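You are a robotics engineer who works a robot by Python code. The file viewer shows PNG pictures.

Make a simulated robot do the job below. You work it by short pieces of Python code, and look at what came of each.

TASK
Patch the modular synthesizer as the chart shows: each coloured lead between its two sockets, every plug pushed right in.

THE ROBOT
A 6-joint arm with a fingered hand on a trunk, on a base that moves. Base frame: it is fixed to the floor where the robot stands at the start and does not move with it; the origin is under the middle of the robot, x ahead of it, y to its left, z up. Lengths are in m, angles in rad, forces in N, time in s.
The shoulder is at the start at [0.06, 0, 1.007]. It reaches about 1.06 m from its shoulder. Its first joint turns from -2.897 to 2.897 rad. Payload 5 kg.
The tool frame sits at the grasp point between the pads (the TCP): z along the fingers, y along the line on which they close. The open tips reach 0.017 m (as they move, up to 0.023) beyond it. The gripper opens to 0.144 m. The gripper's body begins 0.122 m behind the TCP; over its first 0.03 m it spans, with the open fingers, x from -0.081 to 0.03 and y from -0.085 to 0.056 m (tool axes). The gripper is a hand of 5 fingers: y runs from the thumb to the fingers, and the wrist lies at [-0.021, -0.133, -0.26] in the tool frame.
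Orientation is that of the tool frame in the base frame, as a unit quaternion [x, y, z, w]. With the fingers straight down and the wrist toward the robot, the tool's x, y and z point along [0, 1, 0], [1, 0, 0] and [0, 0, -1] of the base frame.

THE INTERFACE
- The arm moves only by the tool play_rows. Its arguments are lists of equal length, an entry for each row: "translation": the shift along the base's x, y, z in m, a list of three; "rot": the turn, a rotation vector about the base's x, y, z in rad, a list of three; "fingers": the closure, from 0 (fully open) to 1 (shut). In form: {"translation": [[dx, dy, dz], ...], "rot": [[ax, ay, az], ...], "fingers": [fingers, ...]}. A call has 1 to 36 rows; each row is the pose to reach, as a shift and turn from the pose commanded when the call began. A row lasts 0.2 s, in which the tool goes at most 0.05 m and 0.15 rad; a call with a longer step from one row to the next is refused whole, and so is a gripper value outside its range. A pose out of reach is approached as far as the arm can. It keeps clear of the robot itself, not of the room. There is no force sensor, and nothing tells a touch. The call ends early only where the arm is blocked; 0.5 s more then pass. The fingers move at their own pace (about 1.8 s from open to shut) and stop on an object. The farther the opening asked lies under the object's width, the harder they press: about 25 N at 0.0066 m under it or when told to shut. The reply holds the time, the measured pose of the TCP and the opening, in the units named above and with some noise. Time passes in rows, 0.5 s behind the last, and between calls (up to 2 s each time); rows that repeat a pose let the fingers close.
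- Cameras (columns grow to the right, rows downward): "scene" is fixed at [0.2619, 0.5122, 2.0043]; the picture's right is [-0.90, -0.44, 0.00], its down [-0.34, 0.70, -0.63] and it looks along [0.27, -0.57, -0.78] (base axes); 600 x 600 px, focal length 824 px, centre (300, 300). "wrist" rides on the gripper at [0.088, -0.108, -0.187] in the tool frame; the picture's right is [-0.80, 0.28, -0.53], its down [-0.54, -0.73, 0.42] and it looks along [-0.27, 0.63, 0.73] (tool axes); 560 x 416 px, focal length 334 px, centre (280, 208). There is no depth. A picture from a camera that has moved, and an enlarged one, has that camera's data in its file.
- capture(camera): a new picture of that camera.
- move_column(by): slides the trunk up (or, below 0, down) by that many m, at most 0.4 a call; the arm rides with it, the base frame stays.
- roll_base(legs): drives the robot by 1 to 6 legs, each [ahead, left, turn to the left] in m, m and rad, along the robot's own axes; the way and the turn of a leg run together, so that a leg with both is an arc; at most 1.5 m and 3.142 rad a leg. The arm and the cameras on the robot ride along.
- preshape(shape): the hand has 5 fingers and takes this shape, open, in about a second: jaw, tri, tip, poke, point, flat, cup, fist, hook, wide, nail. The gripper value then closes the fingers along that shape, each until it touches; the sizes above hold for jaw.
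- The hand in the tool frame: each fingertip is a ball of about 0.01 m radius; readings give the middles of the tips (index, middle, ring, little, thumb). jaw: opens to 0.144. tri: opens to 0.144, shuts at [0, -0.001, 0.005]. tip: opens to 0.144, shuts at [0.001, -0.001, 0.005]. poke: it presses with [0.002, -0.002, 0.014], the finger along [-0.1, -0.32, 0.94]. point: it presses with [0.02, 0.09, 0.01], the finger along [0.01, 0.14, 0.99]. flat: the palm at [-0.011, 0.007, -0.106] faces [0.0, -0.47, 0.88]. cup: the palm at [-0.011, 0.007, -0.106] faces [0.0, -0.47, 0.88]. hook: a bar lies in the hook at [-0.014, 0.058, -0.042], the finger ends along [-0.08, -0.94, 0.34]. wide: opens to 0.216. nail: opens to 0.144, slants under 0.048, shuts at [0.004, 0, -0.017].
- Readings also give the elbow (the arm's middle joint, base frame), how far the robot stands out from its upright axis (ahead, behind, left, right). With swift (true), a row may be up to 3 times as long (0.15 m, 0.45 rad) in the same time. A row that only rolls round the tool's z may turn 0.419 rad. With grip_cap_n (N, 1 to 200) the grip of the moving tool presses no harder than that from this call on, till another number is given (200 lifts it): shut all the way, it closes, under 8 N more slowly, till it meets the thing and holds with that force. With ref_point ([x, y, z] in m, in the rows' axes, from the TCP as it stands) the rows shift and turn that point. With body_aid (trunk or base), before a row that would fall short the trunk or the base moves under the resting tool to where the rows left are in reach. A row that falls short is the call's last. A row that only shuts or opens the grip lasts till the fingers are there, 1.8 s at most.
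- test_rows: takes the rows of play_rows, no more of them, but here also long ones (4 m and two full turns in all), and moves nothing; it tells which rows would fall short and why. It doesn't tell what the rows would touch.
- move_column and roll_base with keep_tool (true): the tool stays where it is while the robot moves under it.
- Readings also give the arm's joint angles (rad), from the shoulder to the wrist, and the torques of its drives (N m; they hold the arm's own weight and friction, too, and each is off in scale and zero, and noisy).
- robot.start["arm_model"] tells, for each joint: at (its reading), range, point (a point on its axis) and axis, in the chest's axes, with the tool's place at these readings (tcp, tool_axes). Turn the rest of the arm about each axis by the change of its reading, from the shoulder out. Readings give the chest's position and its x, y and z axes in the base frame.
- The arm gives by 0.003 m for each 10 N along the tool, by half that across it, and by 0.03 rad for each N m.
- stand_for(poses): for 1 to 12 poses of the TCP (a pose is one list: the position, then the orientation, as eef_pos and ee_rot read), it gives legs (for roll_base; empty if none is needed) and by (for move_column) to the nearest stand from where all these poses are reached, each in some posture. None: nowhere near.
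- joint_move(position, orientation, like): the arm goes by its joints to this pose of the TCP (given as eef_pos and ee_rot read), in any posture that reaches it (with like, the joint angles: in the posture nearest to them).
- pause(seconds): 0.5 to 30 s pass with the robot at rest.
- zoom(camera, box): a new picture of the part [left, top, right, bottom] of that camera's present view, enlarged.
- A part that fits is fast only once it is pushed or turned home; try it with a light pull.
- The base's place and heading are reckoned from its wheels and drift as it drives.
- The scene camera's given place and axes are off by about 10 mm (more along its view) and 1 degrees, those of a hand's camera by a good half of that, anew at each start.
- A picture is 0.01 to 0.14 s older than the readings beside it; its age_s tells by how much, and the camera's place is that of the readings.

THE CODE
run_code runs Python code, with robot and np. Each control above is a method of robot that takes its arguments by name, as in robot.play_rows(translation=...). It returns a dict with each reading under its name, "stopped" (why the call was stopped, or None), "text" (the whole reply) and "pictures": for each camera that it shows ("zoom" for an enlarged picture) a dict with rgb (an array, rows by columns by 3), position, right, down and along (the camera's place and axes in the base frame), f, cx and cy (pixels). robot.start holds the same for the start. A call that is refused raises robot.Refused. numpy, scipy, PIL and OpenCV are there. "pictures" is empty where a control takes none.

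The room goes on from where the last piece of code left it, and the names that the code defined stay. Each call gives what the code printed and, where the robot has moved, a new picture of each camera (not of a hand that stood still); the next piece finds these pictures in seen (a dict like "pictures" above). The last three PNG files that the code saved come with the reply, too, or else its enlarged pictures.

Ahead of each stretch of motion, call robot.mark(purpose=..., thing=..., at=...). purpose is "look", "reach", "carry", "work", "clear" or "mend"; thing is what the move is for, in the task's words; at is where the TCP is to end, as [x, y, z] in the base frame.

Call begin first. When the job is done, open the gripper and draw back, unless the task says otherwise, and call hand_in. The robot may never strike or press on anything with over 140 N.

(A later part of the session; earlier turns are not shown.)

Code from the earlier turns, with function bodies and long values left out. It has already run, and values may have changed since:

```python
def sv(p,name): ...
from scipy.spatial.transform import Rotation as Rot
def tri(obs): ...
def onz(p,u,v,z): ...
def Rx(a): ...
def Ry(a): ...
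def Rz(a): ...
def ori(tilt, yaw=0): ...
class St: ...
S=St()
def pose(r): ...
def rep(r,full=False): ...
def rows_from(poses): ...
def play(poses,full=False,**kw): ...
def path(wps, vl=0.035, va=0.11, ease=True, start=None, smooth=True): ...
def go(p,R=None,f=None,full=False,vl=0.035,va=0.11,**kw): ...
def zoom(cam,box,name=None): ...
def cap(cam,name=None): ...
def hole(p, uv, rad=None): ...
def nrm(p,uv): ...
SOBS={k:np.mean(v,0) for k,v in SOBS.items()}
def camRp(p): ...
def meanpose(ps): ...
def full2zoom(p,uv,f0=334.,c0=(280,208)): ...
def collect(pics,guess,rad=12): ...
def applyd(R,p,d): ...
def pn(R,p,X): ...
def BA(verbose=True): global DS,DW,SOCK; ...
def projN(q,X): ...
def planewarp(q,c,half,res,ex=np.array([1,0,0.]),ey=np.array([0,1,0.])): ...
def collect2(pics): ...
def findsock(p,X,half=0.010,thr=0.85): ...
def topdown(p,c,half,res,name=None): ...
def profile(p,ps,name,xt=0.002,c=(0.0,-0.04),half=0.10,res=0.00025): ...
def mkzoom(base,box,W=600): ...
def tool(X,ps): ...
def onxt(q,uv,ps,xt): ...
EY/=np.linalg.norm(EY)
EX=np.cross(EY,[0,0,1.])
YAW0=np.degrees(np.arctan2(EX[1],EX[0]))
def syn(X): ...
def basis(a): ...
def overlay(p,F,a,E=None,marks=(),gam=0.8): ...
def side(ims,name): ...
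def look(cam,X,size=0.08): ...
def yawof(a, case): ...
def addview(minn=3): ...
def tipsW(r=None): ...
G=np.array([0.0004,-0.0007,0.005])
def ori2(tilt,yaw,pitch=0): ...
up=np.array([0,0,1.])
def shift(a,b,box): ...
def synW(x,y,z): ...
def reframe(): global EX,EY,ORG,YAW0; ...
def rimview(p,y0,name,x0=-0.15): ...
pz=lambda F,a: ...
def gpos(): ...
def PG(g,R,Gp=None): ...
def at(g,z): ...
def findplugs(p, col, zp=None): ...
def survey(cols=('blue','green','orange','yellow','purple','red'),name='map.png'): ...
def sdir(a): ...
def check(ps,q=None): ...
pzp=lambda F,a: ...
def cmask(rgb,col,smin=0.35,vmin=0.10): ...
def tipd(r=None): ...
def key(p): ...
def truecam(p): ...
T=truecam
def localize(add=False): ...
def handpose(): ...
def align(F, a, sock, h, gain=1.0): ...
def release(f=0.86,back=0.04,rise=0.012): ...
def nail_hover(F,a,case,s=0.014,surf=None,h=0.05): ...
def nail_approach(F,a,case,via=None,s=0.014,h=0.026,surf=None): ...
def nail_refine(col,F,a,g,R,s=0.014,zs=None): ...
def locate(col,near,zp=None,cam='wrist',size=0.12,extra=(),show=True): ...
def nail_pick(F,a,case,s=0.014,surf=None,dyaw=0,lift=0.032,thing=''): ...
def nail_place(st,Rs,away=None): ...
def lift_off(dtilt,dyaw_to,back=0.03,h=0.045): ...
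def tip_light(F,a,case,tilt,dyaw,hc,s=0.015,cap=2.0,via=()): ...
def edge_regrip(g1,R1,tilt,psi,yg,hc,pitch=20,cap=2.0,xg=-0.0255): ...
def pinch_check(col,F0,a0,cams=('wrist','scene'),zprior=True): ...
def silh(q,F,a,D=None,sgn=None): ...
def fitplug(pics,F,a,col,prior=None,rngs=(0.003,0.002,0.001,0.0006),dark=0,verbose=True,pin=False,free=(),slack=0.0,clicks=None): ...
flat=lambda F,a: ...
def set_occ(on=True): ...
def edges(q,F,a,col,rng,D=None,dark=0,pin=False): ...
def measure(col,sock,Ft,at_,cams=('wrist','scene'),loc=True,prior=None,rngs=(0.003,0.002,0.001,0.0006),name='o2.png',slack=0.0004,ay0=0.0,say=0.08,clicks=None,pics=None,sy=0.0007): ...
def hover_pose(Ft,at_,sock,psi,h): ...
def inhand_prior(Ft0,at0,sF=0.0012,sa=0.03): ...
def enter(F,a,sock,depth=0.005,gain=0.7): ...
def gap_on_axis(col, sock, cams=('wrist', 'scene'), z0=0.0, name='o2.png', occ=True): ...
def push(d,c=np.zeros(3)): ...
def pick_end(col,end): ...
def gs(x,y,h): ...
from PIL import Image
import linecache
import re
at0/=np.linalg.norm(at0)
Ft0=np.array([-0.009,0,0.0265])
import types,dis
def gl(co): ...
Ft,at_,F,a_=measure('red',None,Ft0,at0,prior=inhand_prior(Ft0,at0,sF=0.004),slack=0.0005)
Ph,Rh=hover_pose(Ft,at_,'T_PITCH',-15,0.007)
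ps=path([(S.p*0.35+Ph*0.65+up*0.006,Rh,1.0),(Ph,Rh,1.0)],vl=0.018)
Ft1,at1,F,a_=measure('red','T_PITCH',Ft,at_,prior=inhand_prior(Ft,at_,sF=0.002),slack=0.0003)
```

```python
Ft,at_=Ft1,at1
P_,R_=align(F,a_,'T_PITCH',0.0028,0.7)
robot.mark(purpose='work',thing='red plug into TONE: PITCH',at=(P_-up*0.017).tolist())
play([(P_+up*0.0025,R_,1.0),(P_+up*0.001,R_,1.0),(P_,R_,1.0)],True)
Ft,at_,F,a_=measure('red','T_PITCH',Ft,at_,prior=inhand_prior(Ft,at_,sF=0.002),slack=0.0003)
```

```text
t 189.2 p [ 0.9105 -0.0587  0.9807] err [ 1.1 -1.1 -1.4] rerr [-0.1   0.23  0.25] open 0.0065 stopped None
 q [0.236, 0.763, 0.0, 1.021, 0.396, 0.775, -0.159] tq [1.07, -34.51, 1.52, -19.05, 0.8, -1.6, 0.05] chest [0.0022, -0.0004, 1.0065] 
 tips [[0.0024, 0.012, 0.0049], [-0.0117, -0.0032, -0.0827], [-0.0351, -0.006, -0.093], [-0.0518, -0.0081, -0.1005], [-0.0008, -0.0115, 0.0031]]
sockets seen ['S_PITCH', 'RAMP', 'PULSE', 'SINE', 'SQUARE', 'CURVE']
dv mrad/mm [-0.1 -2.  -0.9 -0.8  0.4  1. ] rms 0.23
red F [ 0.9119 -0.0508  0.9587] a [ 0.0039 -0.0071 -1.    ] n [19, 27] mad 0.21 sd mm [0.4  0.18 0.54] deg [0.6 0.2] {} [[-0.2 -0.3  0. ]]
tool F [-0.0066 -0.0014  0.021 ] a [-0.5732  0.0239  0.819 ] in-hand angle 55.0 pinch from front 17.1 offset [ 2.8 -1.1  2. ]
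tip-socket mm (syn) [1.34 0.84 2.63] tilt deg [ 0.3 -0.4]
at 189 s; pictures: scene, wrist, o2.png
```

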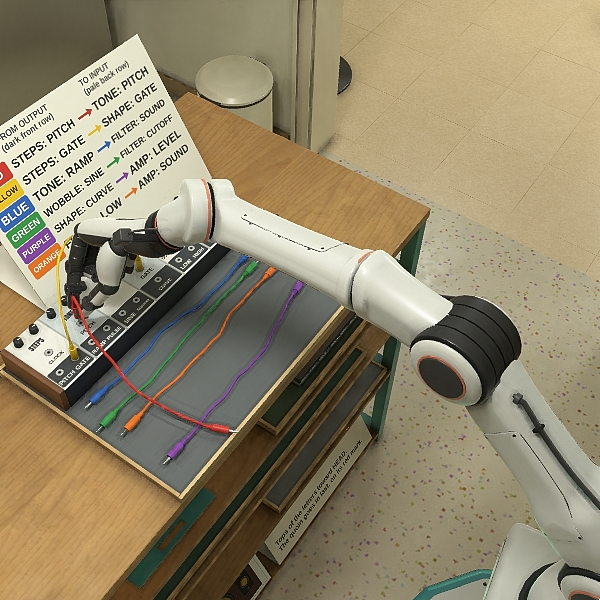

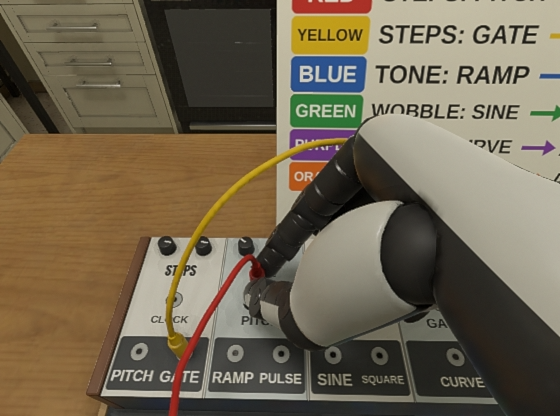

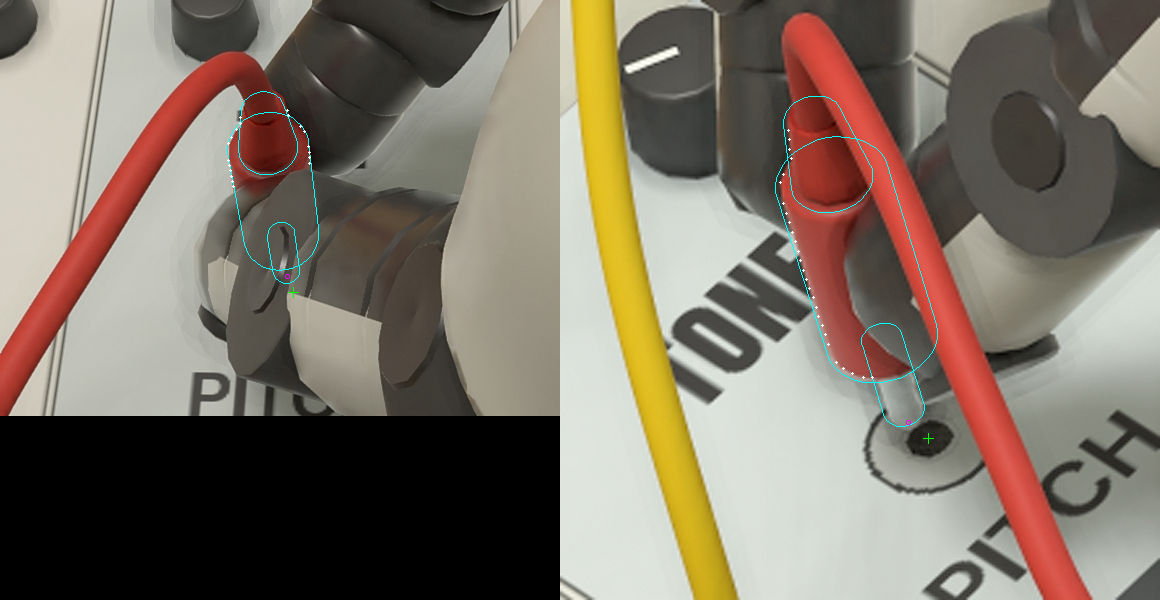

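```python
c=-EX*0.0013-EY*0.0009
p0=S.p.copy()
play([(p0+c-up*d,S.R,1.0) for d in (0.0008,0.0025,0.005,0.0075)],True)
Ft,at_,F,a_=measure('red','T_PITCH',Ft,at_,prior=inhand_prior(Ft,at_,sF=0.002),slack=0.0003)
```

```text
t 190.6 p [ 0.9097 -0.0601  0.9741] err [ 1.7 -1.8 -0.5] rerr [-0.13  0.08  0.2 ] open 0.0065 stopped None
 q [0.237, 0.764, 0.0, 1.037, 0.417, 0.759, -0.176] tq [0.95, -33.27, 1.54, -18.0, 0.55, -1.38, 0.07] chest [0.0021, -0.0004, 1.0065] 
 tips [[0.0024, 0.012, 0.0049], [-0.0117, -0.0032, -0.0827], [-0.0351, -0.006, -0.093], [-0.0518, -0.0081, -0.1005], [-0.0008, -0.0115, 0.0031]]
sockets seen ['S_PITCH', 'RAMP', 'PULSE', 'SQUARE', 'CURVE']
dv mrad/mm [-0.3 -0.3 -1.2  0.2  0.3  0.2] rms 0.22
red F [ 0.9108 -0.0522  0.952 ] a [ 0.0058  0.0136 -0.9999] n [18, 27] mad 0.15 sd mm [0.4  0.18 0.54] deg [0.6 0.2] {} [[-0.2 -0.2  0. ]]
tool F [-0.0059 -0.0017  0.0223] a [-0.5563  0.0146  0.8309] in-hand angle 56.2 pinch from front 17.9 offset [ 3.7 -1.3  2.5]
tip-socket mm (syn) [ 0.43 -0.47 -4.05] tilt deg [0.2 0.8]
at 191 s; pictures: scene, wrist, o2.png
```

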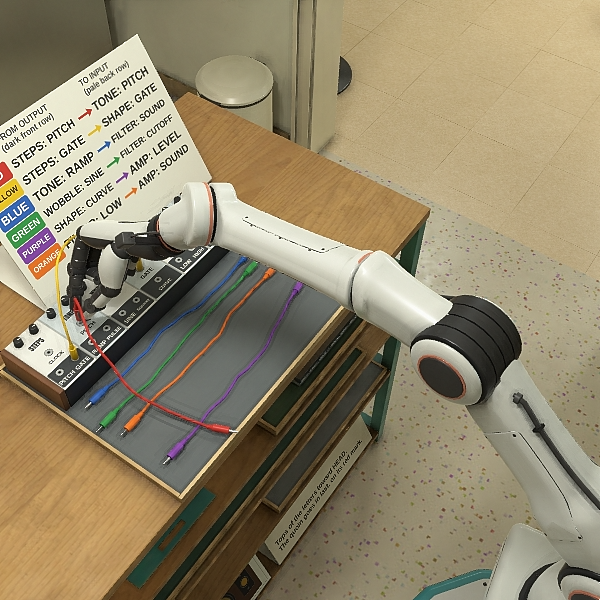

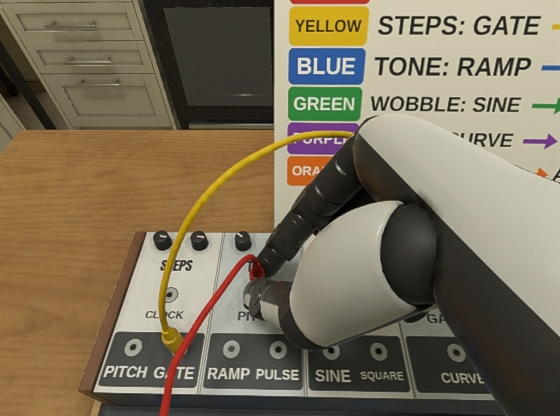

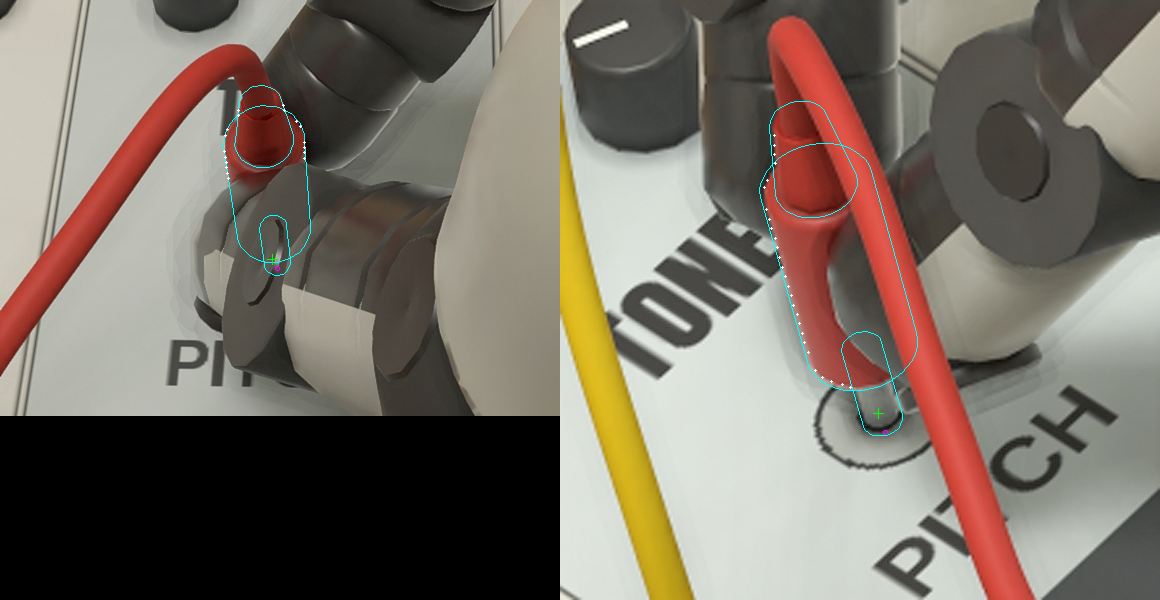

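```python
def push(d,c=np.zeros(3),cap=22):
    n=max(2,int(np.ceil(d/0.003)));p0=S.p.copy()
    return play([(p0+(c-up*d)*(i+1)/n,S.R,1.0) for i in range(n)],True,grip_cap_n=cap)
push(0.015,-EX*0.0008)
gp_=gap_on_axis('red','T_PITCH',z0=0.001)
```

```text
t 192.0 p [ 0.9071 -0.0609  0.9612] err [-0.1 -2.7  1.6] rerr [-0.19  0.17  0.22] open 0.0 stopped None
 q [0.239, 0.768, 0.0, 1.065, 0.447, 0.731, -0.199] tq [-0.9, -31.31, 1.53, -17.44, 0.73, -0.8, 0.08] chest [0.0018, -0.0007, 1.0066] 
 tips [[0.0004, 0.0128, 0.0059], [-0.0133, -0.0061, -0.0674], [-0.0352, -0.0107, -0.0786], [-0.0509, -0.0131, -0.0882], [-0.0022, -0.0068, 0.004]]
sockets seen ['S_PITCH', 'RAMP', 'PULSE', 'SINE', 'SQUARE']
dv mrad/mm [-0.2 -1.7  0.1 -0.8  0.  -0.2] rms 0.19
red T_PITCH gap mm 1.0 tilt [0. 0.] n [0, 0]
at 193 s; pictures: scene, wrist, o2.png
```

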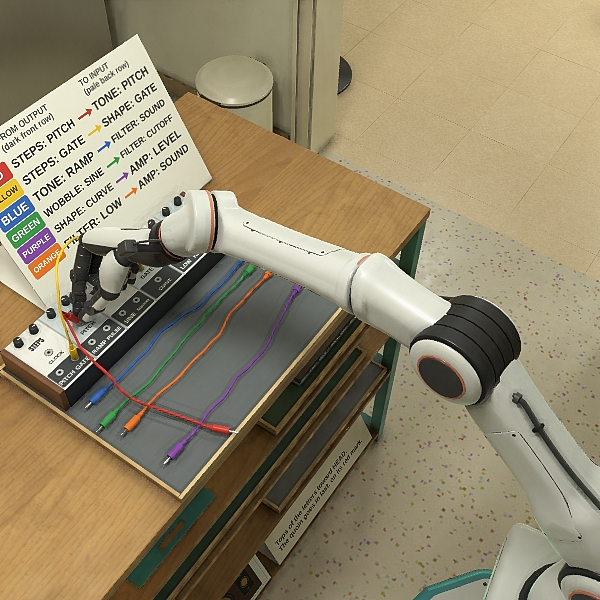

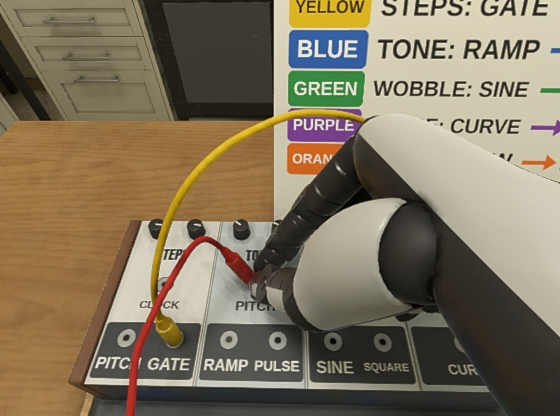

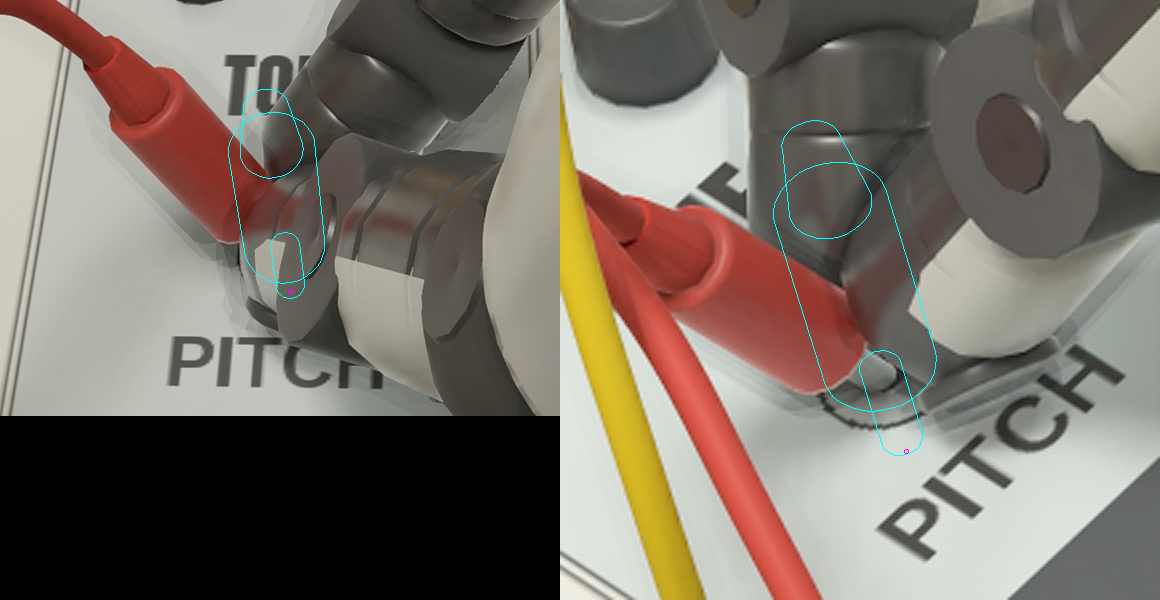

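```python
set_occ(False)
X=SOCK['T_PITCH']
pics=[look(c_,X+up*0.012+EY*0.015,0.085) for c_ in ('wrist','scene')]
best=None
for th in (35,50,65):
    for az in (60,75,90):
        d_=EX*np.cos(np.radians(az))+EY*np.sin(np.radians(az))
        a0=-(d_*np.sin(np.radians(th))+up*np.cos(np.radians(th)))
        try: F,a_,E=fitplug(pics,X-a0*0.008,a0,'red',rngs=(0.006,0.004,0.002,0.001,0.0006),verbose=False)
        except Exception as ex: continue
        sc=sum(len(e) for e in E)
        if best is None or sc>best[0]: best=(sc,F,a_,E)
sc,F,a_,E=best
print(sc,'F',((syn(F)-syn(X))*1000).round(1),'tip',((syn(F+a_*0.014)-syn(X))*1000).round(1),'dir',sdir(a_))
print('tips',[((syn(t_)-syn(X))*1000).round(1) for t_ in tipsW()])
side([overlay(i,F,a_,e_,[X],gam=0.8) for i,e_ in zip(pics,E)],'o2.png')
```

```text
91 F [1.2 4.7 9.4] tip [ 0.2 -1.1 -3.3] dir [-100.2  -65.1]
tips [array([11.3, -9.5, 14.3]), array([-8.5, -7.6, 14.7])]
at 193 s; pictures: o2.png
```

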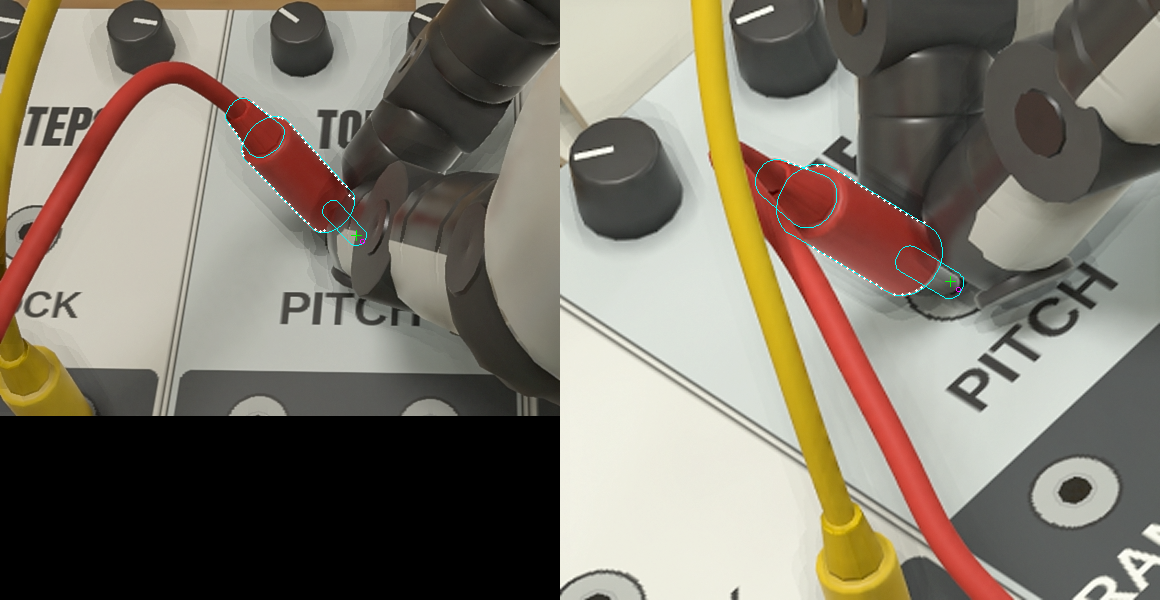

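```python
Fl,al=F.copy(),a_.copy()
Pn,Rn=handpose();tw=[Pn+Rn@np.array(S.last['fingertips'][i]) for i in (0,4)]
Rg=ori2(-12,YAW0-10,0);gq=Fl-al*0.016
print('a_t',Rg.T@al)
robot.mark(purpose='mend',thing='red plug, slipped in the mouth of TONE: PITCH',at=PG(gq,Rg).tolist())
ps=[(S.p+up*0.002,S.R,0.92),(S.p+up*0.004,S.R,0.86)]
ps+=path([(PG(gq,Rg),Rg,0.86)],vl=0.006,va=0.09,start=ps[-1]);check(ps)
play(ps,True,grip_cap_n=8)
localize()
def plug_vs_pinch(col,F0,a0,cams=('wrist','scene'),prior=None,size=0.07,rngs=(0.004,0.002,0.001,0.0006),name='o2.png'):
    set_occ()
    pics=[look(c,F0-a0*0.010,size) for c in cams]
    F,a,E=fitplug(pics,F0,a0,col,prior=prior,rngs=rngs,slack=0.0003 if len(pics)>1 else 0,verbose=False)
    set_occ(False)
    # pinch point as the wrist camera itself places it (free of the reading's noise)
    q=T(cap('wrist'));Rc=np.c_[q['right'],q['down'],q['along']]
    Pn,Rn=handpose();m=Pn+Rn@G
    d=(F-m)@a;off=F-a*d-m
    print('n',[len(e) for e in E],'pinch from front',round(d*1000,1),'offset tool',(Rn.T@off*1000).round(1),'syn',(np.array([off@EX,off@EY,off[2]])*1000).round(1),'a_t',Rn.T@a,'dir',sdir(a))
    side([overlay(i,F,a,e_,[m],gam=0.8) for i,e_ in zip(pics,E)],name)
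    return F,a,off
F,a_,off=plug_vs_pinch('red',Fl,al)
print('tip',((syn(F+a_*0.014)-syn(X))*1000).round(1))
```

```text
a_t [-0.6002 -0.0012  0.7999]
rows 9 ikerr 0.0 max step [0.03 0.02 0.   0.06 0.14 0.06 0.05] min|q6| 0.72 end [ 0.1   0.88  0.    0.75 -0.22  0.98  0.01]
t 195.0 p [ 0.9165 -0.0431  0.9702] err [ 1.7 -0.9 -0.7] rerr [ 0.17 -0.05 -0.14] open 0.0204 stopped None
 q [0.101, 0.869, 0.0, 0.756, -0.22, 0.984, 0.012] tq [0.59, -35.83, 1.54, -19.54, 0.09, -2.51, 0.07] chest [0.0024, -0.0003, 1.0065] 
 tips [[0.0005, 0.0199, 0.006], [-0.012, -0.0055, -0.0666], [-0.0361, -0.0098, -0.079], [-0.0509, -0.0131, -0.0882], [-0.0002, -0.0215, 0.0043]]
sockets seen ['S_PITCH', 'CLOCK', 'RAMP', 'PULSE', 'SINE', 'SQUARE', 'LOW', 'CURVE']
dv mrad/mm [-0.2 -1.5 -0.5 -0.6  1.   0.8] rms 0.46
n [5, 0] pinch from front 26.4 offset tool [1.4 6.9 3.9] syn [ 7.1  0.9 -3.6] a_t [-0.6851 -0.2553  0.6822] dir [-126.1  -54.2]
tip [ -3.   -7.  -14.6]
at 195 s; pictures: scene, wrist, o2.png
```

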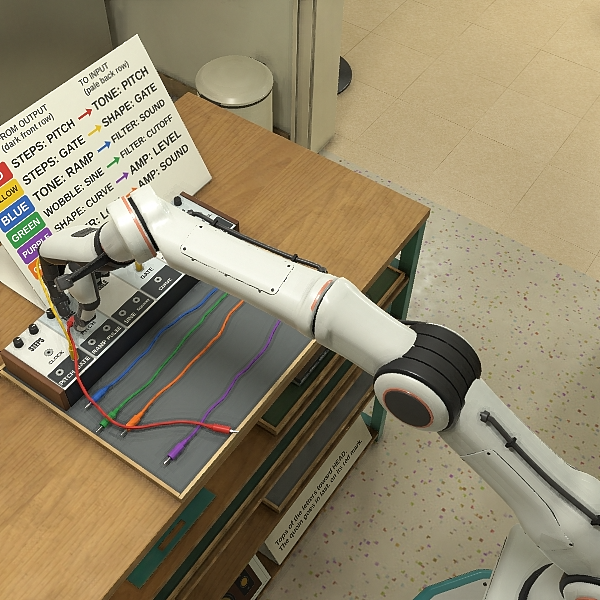

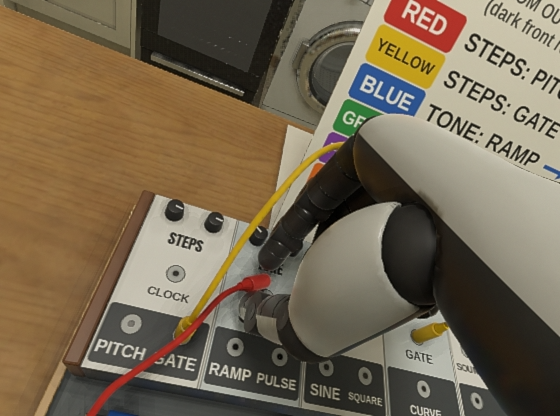

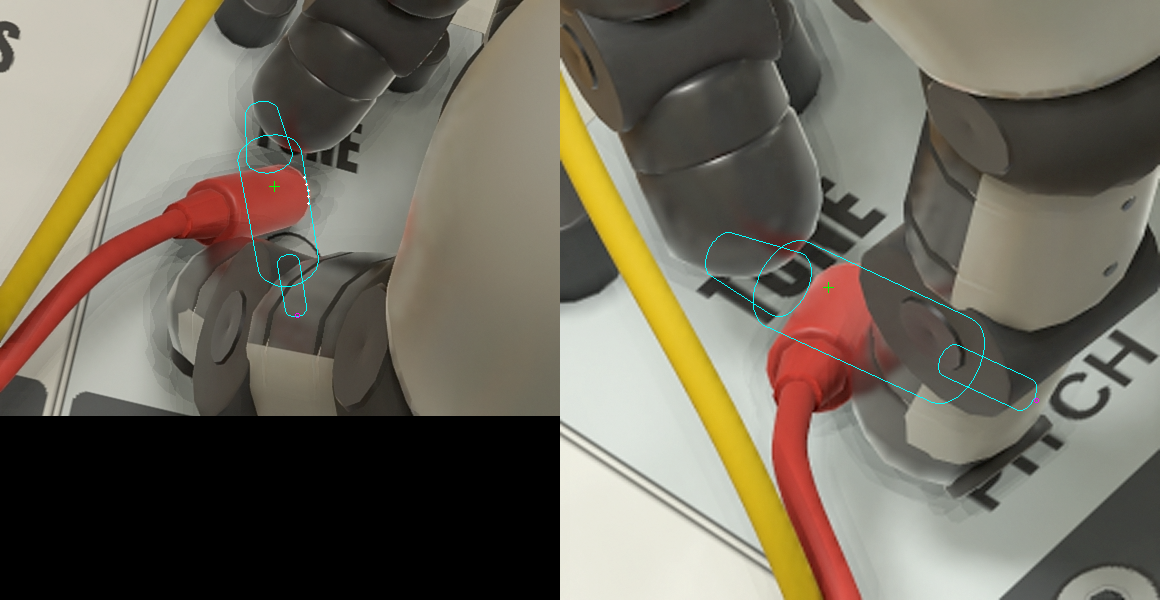

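```python
set_occ(False)
C0=X+up*0.02+EY*0.015
pics=[look(c_,C0,0.075) for c_ in ('wrist','scene')]
side([overlay(i,None,None,None,[X],gam=0.6) for i in pics],'o.png')
S.pics=pics
print('tips',[((syn(t_)-syn(X))*1000).round(1) for t_ in tipsW()])
```

```text
tips [array([24.6,  7.4, 22.3]), array([-16.3,  13.7,  23.9])]
at 195 s; pictures: o.png
```

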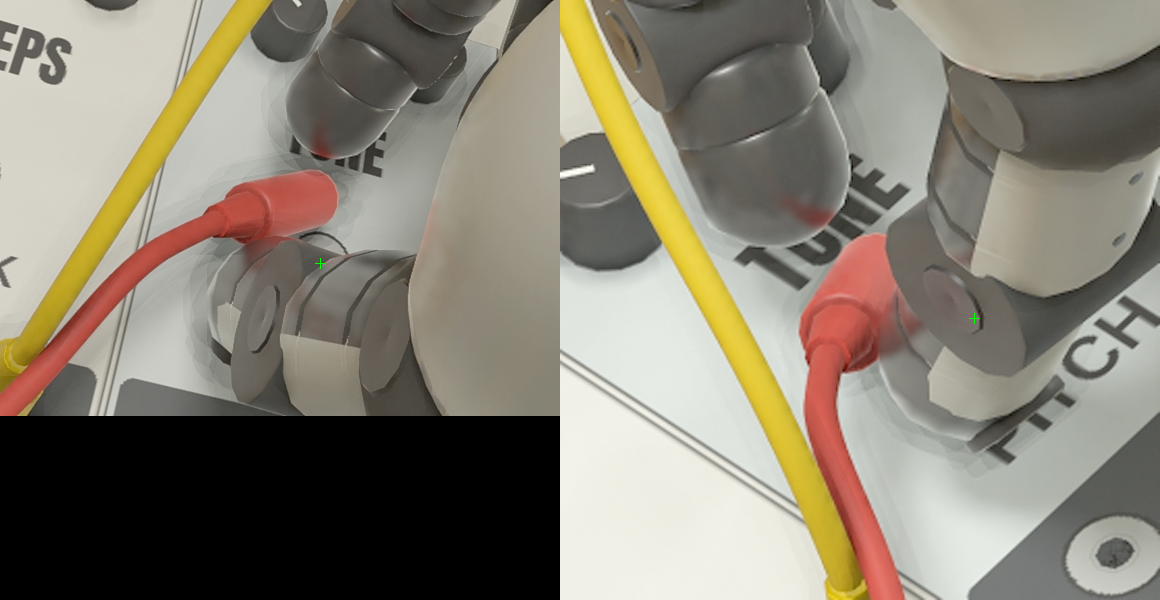

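```python
def rayof(p,uv):
    q=T(p);d=q['along']+q['right']*(uv[0]-q['cx'])/q['f']+q['down']*(uv[1]-q['cy'])/q['f'];return np.array(q['position']),d/np.linalg.norm(d)
def tri2(pics,uvs):
    A=np.zeros((3,3));b=np.zeros(3)
    for p,uv in zip(pics,uvs):
        o,d=rayof(p,uv);M=np.eye(3)-np.outer(d,d);A+=M;b+=M@o
    return np.linalg.solve(A,b)
top=tri2(pics,[(215,222),(829-560,350)]);bot=tri2(pics,[(318,196),(868-560,270)])
print((syn(top)-syn(X))*1000,(syn(bot)-syn(X))*1000,np.linalg.norm(top-bot))
best=None
a0=(bot-top)/np.linalg.norm(bot-top)
for dz in (-0.003,0,0.003):
    F,a_,E=fitplug(pics,top+a0*(0.036+dz),a0,'red',rngs=(0.003,0.002,0.001,0.0006),verbose=False,slack=0.0003)
    sc=sum(len(e) for e in E)
    if best is None or sc>best[0]: best=(sc,F,a_,E)
sc,F,a_,E=best
print(sc,'F',((syn(F)-syn(X))*1000).round(1),'tip',((syn(F+a_*0.014)-syn(X))*1000).round(1),'back',((syn(F-a_*0.026)-syn(X))*1000).round(1),'dir',sdir(a_))
side([overlay(i,F,a_,e_,[X],gam=0.8) for i,e_ in zip(pics,E)],'o2.png')
```

```text
[-11.4662  28.703   33.3897] [9.4032 5.9276 9.5975] 0.03899133599127201
73 F [9.3 5.7 7.7] tip [16.6 -2.8 -0.7] back [-4.3 21.5 23.3] dir [-49.3 -36.8]
at 195 s; pictures: o2.png
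```

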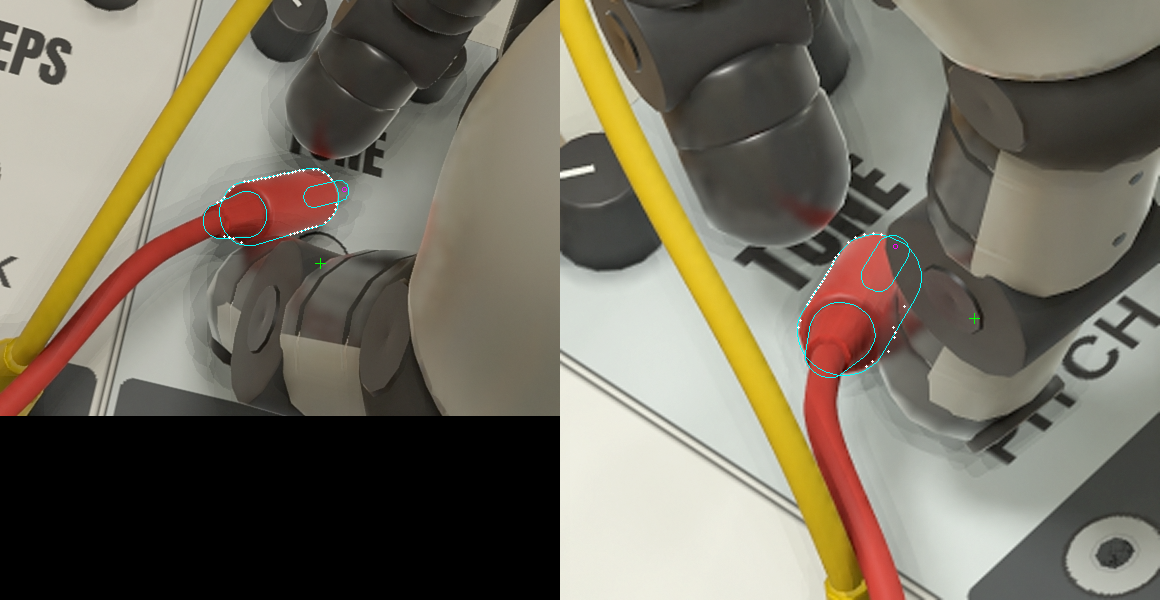

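```python
sc=zoom('scene',[0,190,200,390]);sv(sc,'a.png')
w=zoom('wrist',[100,100,520,412]);overlay(w,None,None,gam=0.7).resize((1120,832)).save('b.png')
gap_on_axis('yellow','S_GATE',cams=('scene',),occ=False,name='c.png');gap_on_axis('yellow','H_GATE',cams=('wrist',),occ=False,name='c2.png')
side([Image.open('c.png'),Image.open('c2.png')],'c.png')
```

```text
yellow S_GATE gap mm -0.4 tilt [ 0.1 -0. ] n [41]
sockets seen ['S_PITCH', 'CLOCK', 'RAMP', 'PULSE', 'SINE', 'SQUARE', 'LOW', 'CURVE']
dv mrad/mm [-0.2 -1.5 -0.5 -0.6  1.   0.8] rms 0.45
yellow H_GATE gap mm -0.85 tilt [-1.4 -1.6] n [56]
at 195 s; pictures: b.png, c2.png, c.png
```

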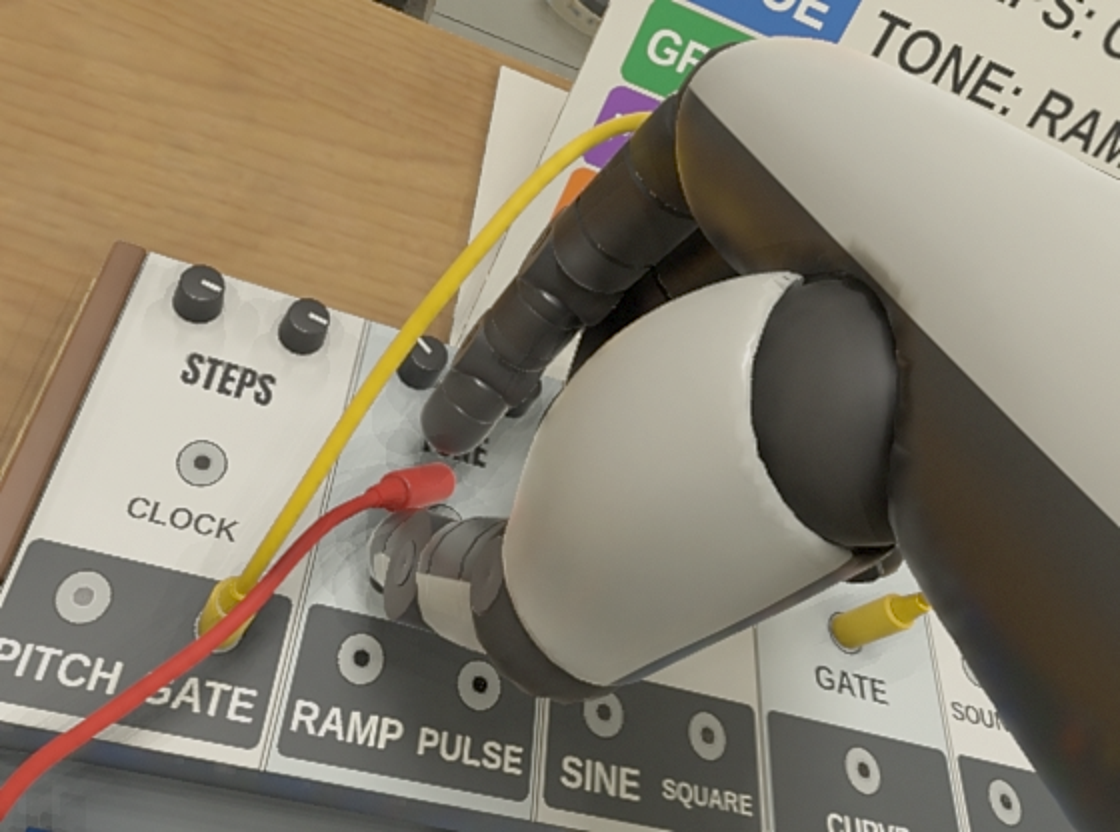

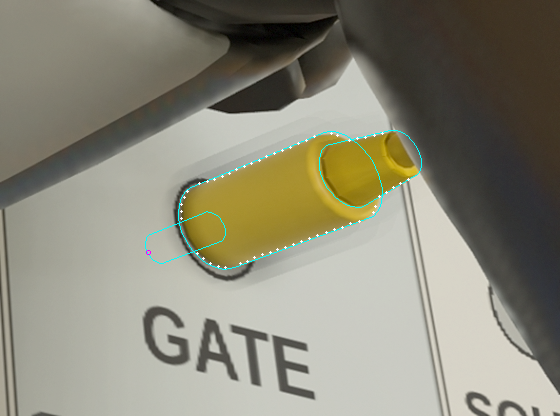

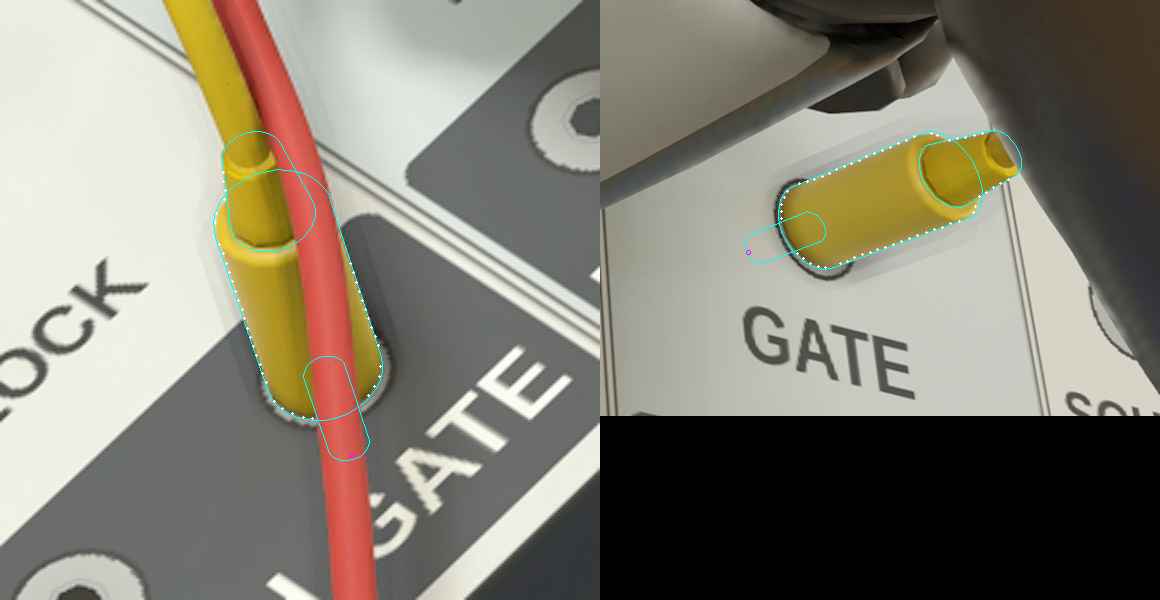

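```python
Fl,al=F.copy(),a_.copy()
for tl in (0,5,10):
    Rg=ori2(tl,YAW0+15,13);print(tl,Rg.T@al)
Rg=ori2(5,YAW0+15,13);yv=Rg[:,1]
gq=Fl-al*0.0185+yv*0.002+up*0.0005
fq=0.885
print('thumb',((syn(gq-yv*0.0185)-syn(X))*1000).round(1),'index',((syn(gq+yv*0.0185)-syn(X))*1000).round(1))
ps=path([(PG(gq,Rg),Rg,fq)],vl=0.004,va=0.10)
# keep the pinch point on a straight line while turning
g0=S.p+S.R@G;nn=len(ps);ww=np.array([Rot.from_matrix(R_@S.R.T).magnitude() for p_,R_,f_ in ps]);ww/=ww[-1]
ps=[(PG(g0+(gq-g0)*w_,R_),R_,f_) for (p_,R_,f_),w_ in zip(ps,ww)]
for p_,R_,f_ in ps:
    hd=0.0207+(0.0185-0.0207)*(f_-0.86)/(fq-0.86);th_=p_+R_@G-R_[:,1]*hd
    d_=th_-Fl;print(((syn(th_)-syn(X))*1000).round(1),round(np.linalg.norm(d_-(d_@al)*al)*1000,1))
check(ps)
```

```text
0 [-0.7212  0.2032  0.6623]
5 [-0.6607  0.2032  0.7226]
10 [-0.5952  0.2032  0.7775]
thumb [-15.9  12.7  15.6] index [18.9 22.1 23.9]
[-18.   14.8  23.4] 14.9
[-17.9  14.5  22.2] 15.2
[-17.7  14.1  20.7] 15.5
[-17.4  13.7  19.3] 15.8
[-17.   13.4  18. ] 16.0
[-16.5  13.   16.8] 16.0
[-16.1  12.8  16. ] 16.0
[-15.9  12.7  15.6] 16.0
rows 8 ikerr 0.0 max step [0.   0.03 0.   0.06 0.05 0.08 0.09] min|q6| 0.54 end [ 0.08  0.71  0.    1.09  0.05  0.54 -0.48]
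at 195 s; pictures: none, as the robot has not moved
```

```python
robot.mark(purpose='mend',thing='red plug, leaning on the panel',at=ps[-1][0].tolist())
play(ps,True,grip_cap_n=6)
localize()
F,a_,off=plug_vs_pinch('red',Fl,al,rngs=(0.005,0.003,0.002,0.001,0.0006))
print('tip',((syn(F+a_*0.014)-syn(X))*1000).round(1))
```

```text
t 197.0 p [ 0.9145 -0.0335  0.9664] err [ 0.4  1.  -0.5] rerr [ 0.01 -0.22 -0.02] open 0.0175 stopped None
 q [0.084, 0.709, 0.0, 1.098, 0.051, 0.539, -0.483] tq [0.66, -33.56, 1.58, -20.14, 0.31, -2.54, 0.12] chest [0.0022, -0.0002, 1.0065] 
 tips [[0.001, 0.0205, 0.0065], [-0.012, -0.0055, -0.0666], [-0.035, -0.0098, -0.0794], [-0.0509, -0.0131, -0.0882], [0.0003, -0.0197, 0.0039]]
sockets seen ['S_PITCH', 'CLOCK', 'RAMP', 'PULSE']
dv mrad/mm [-0.3 -0.2 -0.9 -0.2  0.6  0.5] rms 0.28
n [20, 16] pinch from front 18.3 offset tool [-1.  -0.7 -0.7] syn [-0.6 -1.1  0.6] a_t [-0.6373  0.244   0.7309] dir [-45.8 -36.8]
tip [19.4 -1.6 -0.3]
at 197 s; pictures: scene, wrist, o2.png
```

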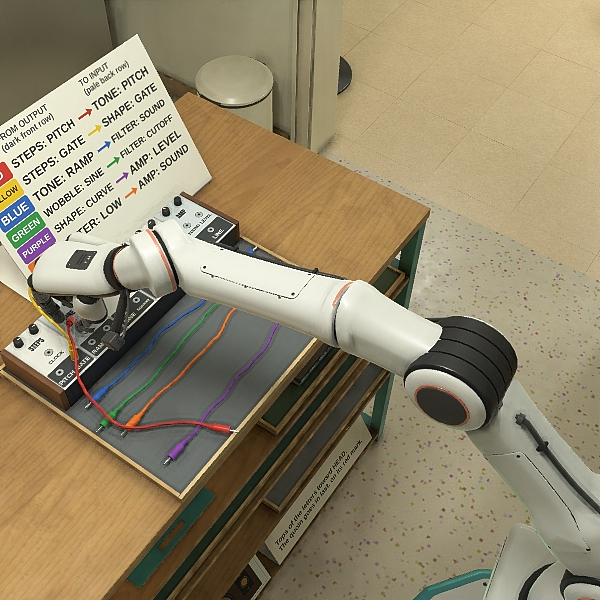

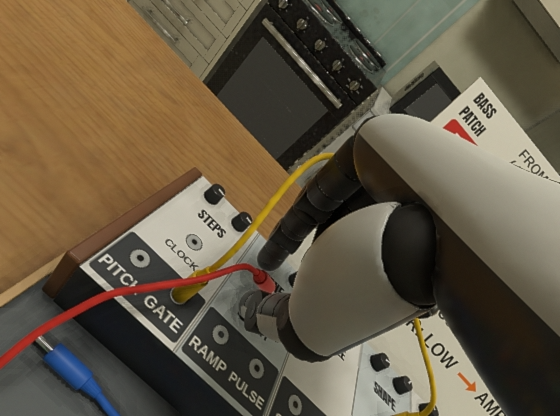

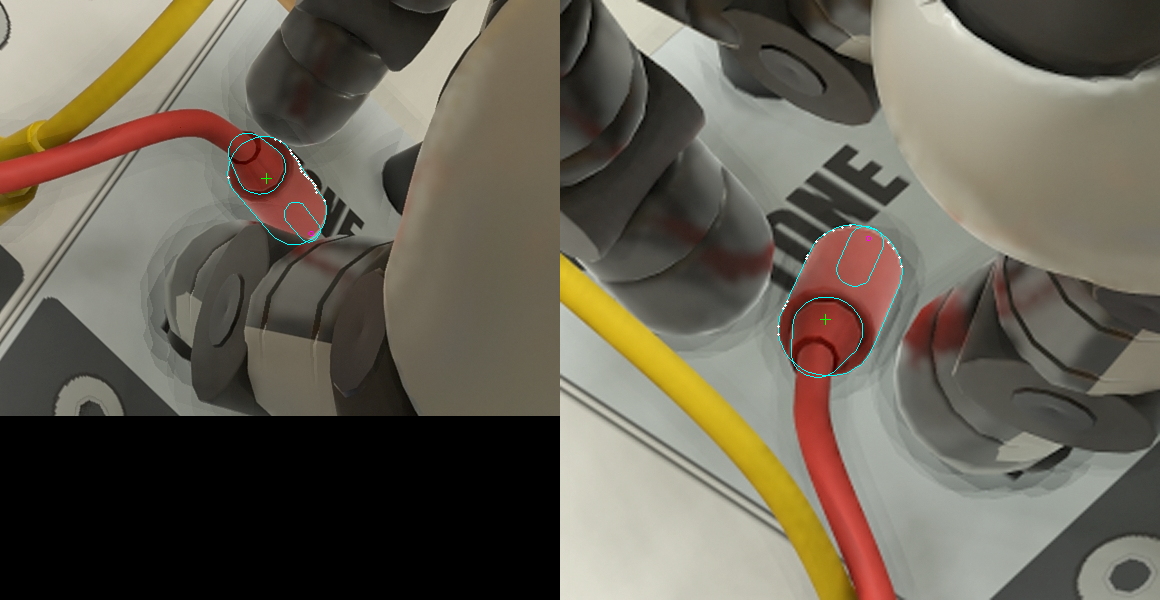

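```python
play([(S.p,S.R,1.0)],True,grip_cap_n=6)
print(tipd())
if tipd()>0.022:
    Rn_=ori2(-6,YAW0+7,9);gq2=S.p+S.R@G+up*0.016-EY*0.008-EX*0.002
    play(path([(PG(gq2,Rn_),Rn_,1.0)],vl=0.006,va=0.1),True,grip_cap_n=12)
    print(tipd());localize()
    Pn,Rn=handpose();at0=np.array([-0.66,0.03,0.75]);at0/=np.linalg.norm(at0)
    F,a_,off=plug_vs_pinch('red',Pn+Rn@(G+at0*0.018),Rn@at0)
```

```text
t 198.3 p [ 0.9145 -0.0332  0.9664] err [ 0.4  1.3 -0.5] rerr [-0.08 -0.15 -0.03] open 0.0053 stopped None
 q [0.084, 0.709, 0.0, 1.096, 0.049, 0.541, -0.485] tq [1.17, -33.11, 1.51, -19.23, 0.15, -2.41, 0.19] chest [0.0022, -0.0001, 1.0065] 
 tips [[0.0027, 0.0107, 0.0058], [-0.0122, -0.0058, -0.076], [-0.0342, -0.0102, -0.087], [-0.051, -0.01, -0.0945], [-0.0005, -0.0162, 0.0046]]
0.02711623130156549
t 200.1 p [ 0.9115 -0.044   0.9819] err [ 0.2 -0.9 -0.9] rerr [-0.05 -0.19  0.06] open 0.0037 stopped None
 q [0.131, 0.754, 0.0, 0.967, 0.084, 0.74, -0.426] tq [1.0, -33.73, 1.45, -19.77, 0.4, -2.1, 0.18] chest [0.0022, -0.0003, 1.0065] 
 tips [[0.0025, 0.0096, 0.0061], [-0.0126, -0.0039, -0.083], [-0.036, -0.006, -0.0922], [-0.0522, -0.0085, -0.0996], [0.0001, -0.015, 0.0033]]
0.0248748869344164
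sockets seen ['S_PITCH', 'CLOCK', 'RAMP', 'PULSE', 'SINE']
dv mrad/mm [ 1.1 -1.3 -1.1 -0.8 -0.4  0.3] rms 0.24
n [11, 18] pinch from front 30.0 offset tool [ 0.8 -0.7  0.9] syn [-0.7  0.8 -0.9] a_t [-0.6273  0.2218  0.7465] dir [-50.3 -49.6]
at 200 s; pictures: scene, wrist, o2.png
```

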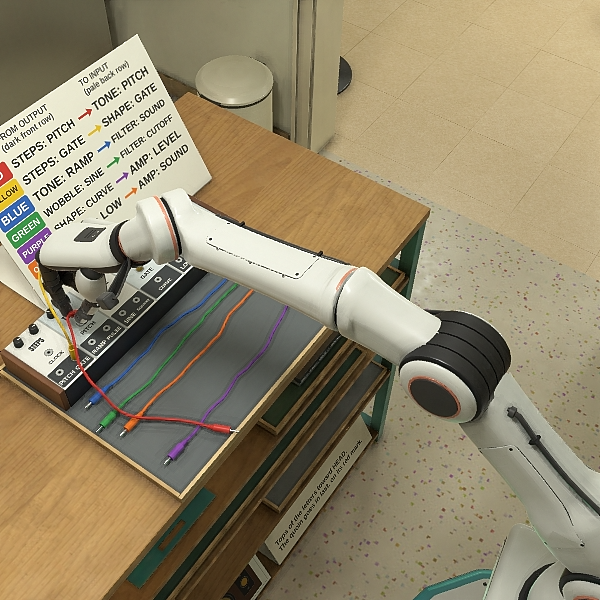

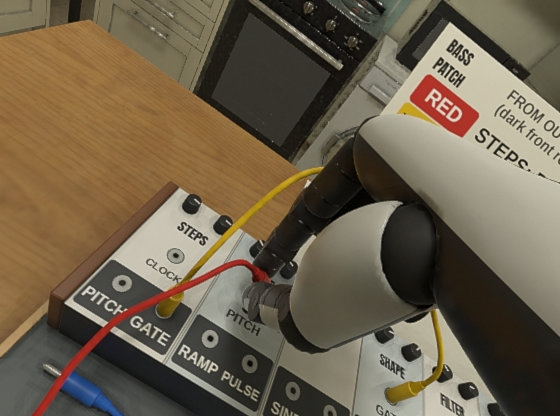

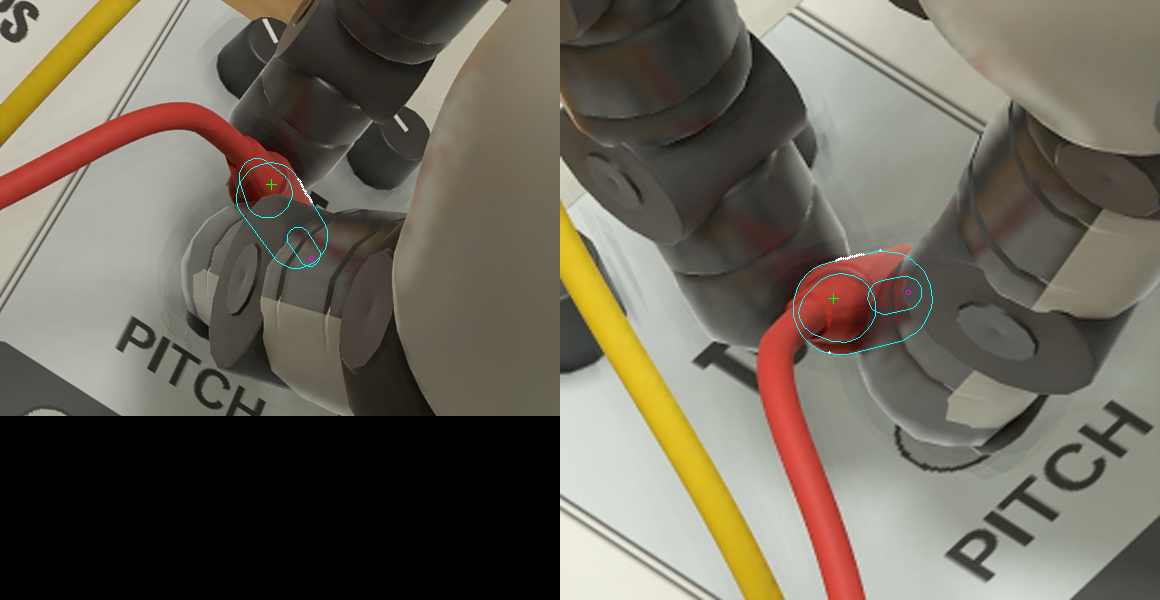

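```python
at0=np.array([-0.645,0.10,0.757]);at0/=np.linalg.norm(at0);Ft0=G+np.array([0,-0.001,0])+at0*0.020
Ph,Rh=hover_pose(Ft0,at0,'T_PITCH',-15,0.008)
gh=Ph+Rh@G;g0=S.p+S.R@G
robot.mark(purpose='carry',thing='red lead, right plug to TONE: PITCH',at=Ph.tolist())
ps=path([(Ph,Rh,1.0)],vl=0.008,va=0.11)
check(ps);play(ps,True)
Ft,at_,F,a_=measure('red','T_PITCH',Ft0,at0,prior=inhand_prior(Ft0,at0,sF=0.004,sa=0.15),slack=0.0003,rngs=(0.005,0.003,0.002,0.001,0.0006),say=0.2,sy=0.002)
```

```text
rows 9 ikerr 0.0 max step [0.02 0.01 0.   0.02 0.05 0.03 0.04] min|q6| 0.74 end [ 0.26  0.82  0.    0.93  0.44  0.9  -0.16]
t 202.5 p [ 0.9114 -0.057   0.9869] err [ 0.4 -1.4 -0.6] rerr [-0.09 -0.22 -0.15] open 0.0037 stopped None
 q [0.262, 0.813, 0.0, 0.939, 0.44, 0.892, -0.159] tq [0.84, -34.33, 1.27, -19.32, 0.93, -1.02, 0.1] chest [0.0022, -0.0005, 1.0065] 
 tips [[0.0025, 0.0096, 0.0061], [-0.0126, -0.0039, -0.083], [-0.036, -0.006, -0.0922], [-0.0522, -0.0085, -0.0996], [0.0001, -0.015, 0.0033]]
sockets seen ['S_PITCH', 'CLOCK', 'RAMP', 'PULSE', 'SINE', 'SQUARE']
dv mrad/mm [-0.9 -0.4 -0.6  0.   0.4  0.1] rms 0.23
red F [ 0.9085 -0.0531  0.9656] a [-0.0214 -0.0823 -0.9964] n [18, 17] mad 0.16 sd mm [0.43 0.18 0.54] deg [0.6 0.5] {} [[-0.1 -0.1 -0. ]]
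tool F [-0.0119 -0.0017  0.0177] a [-0.7062  0.1094  0.6995] in-hand angle 44.7 pinch from front 17.5 offset [ 0.1 -2.9  0.5]
tip-socket mm (syn) [-1.86 -3.03  9.54] tilt deg [-0.5 -4.8]
at 202 s; pictures: scene, wrist, o2.png
```

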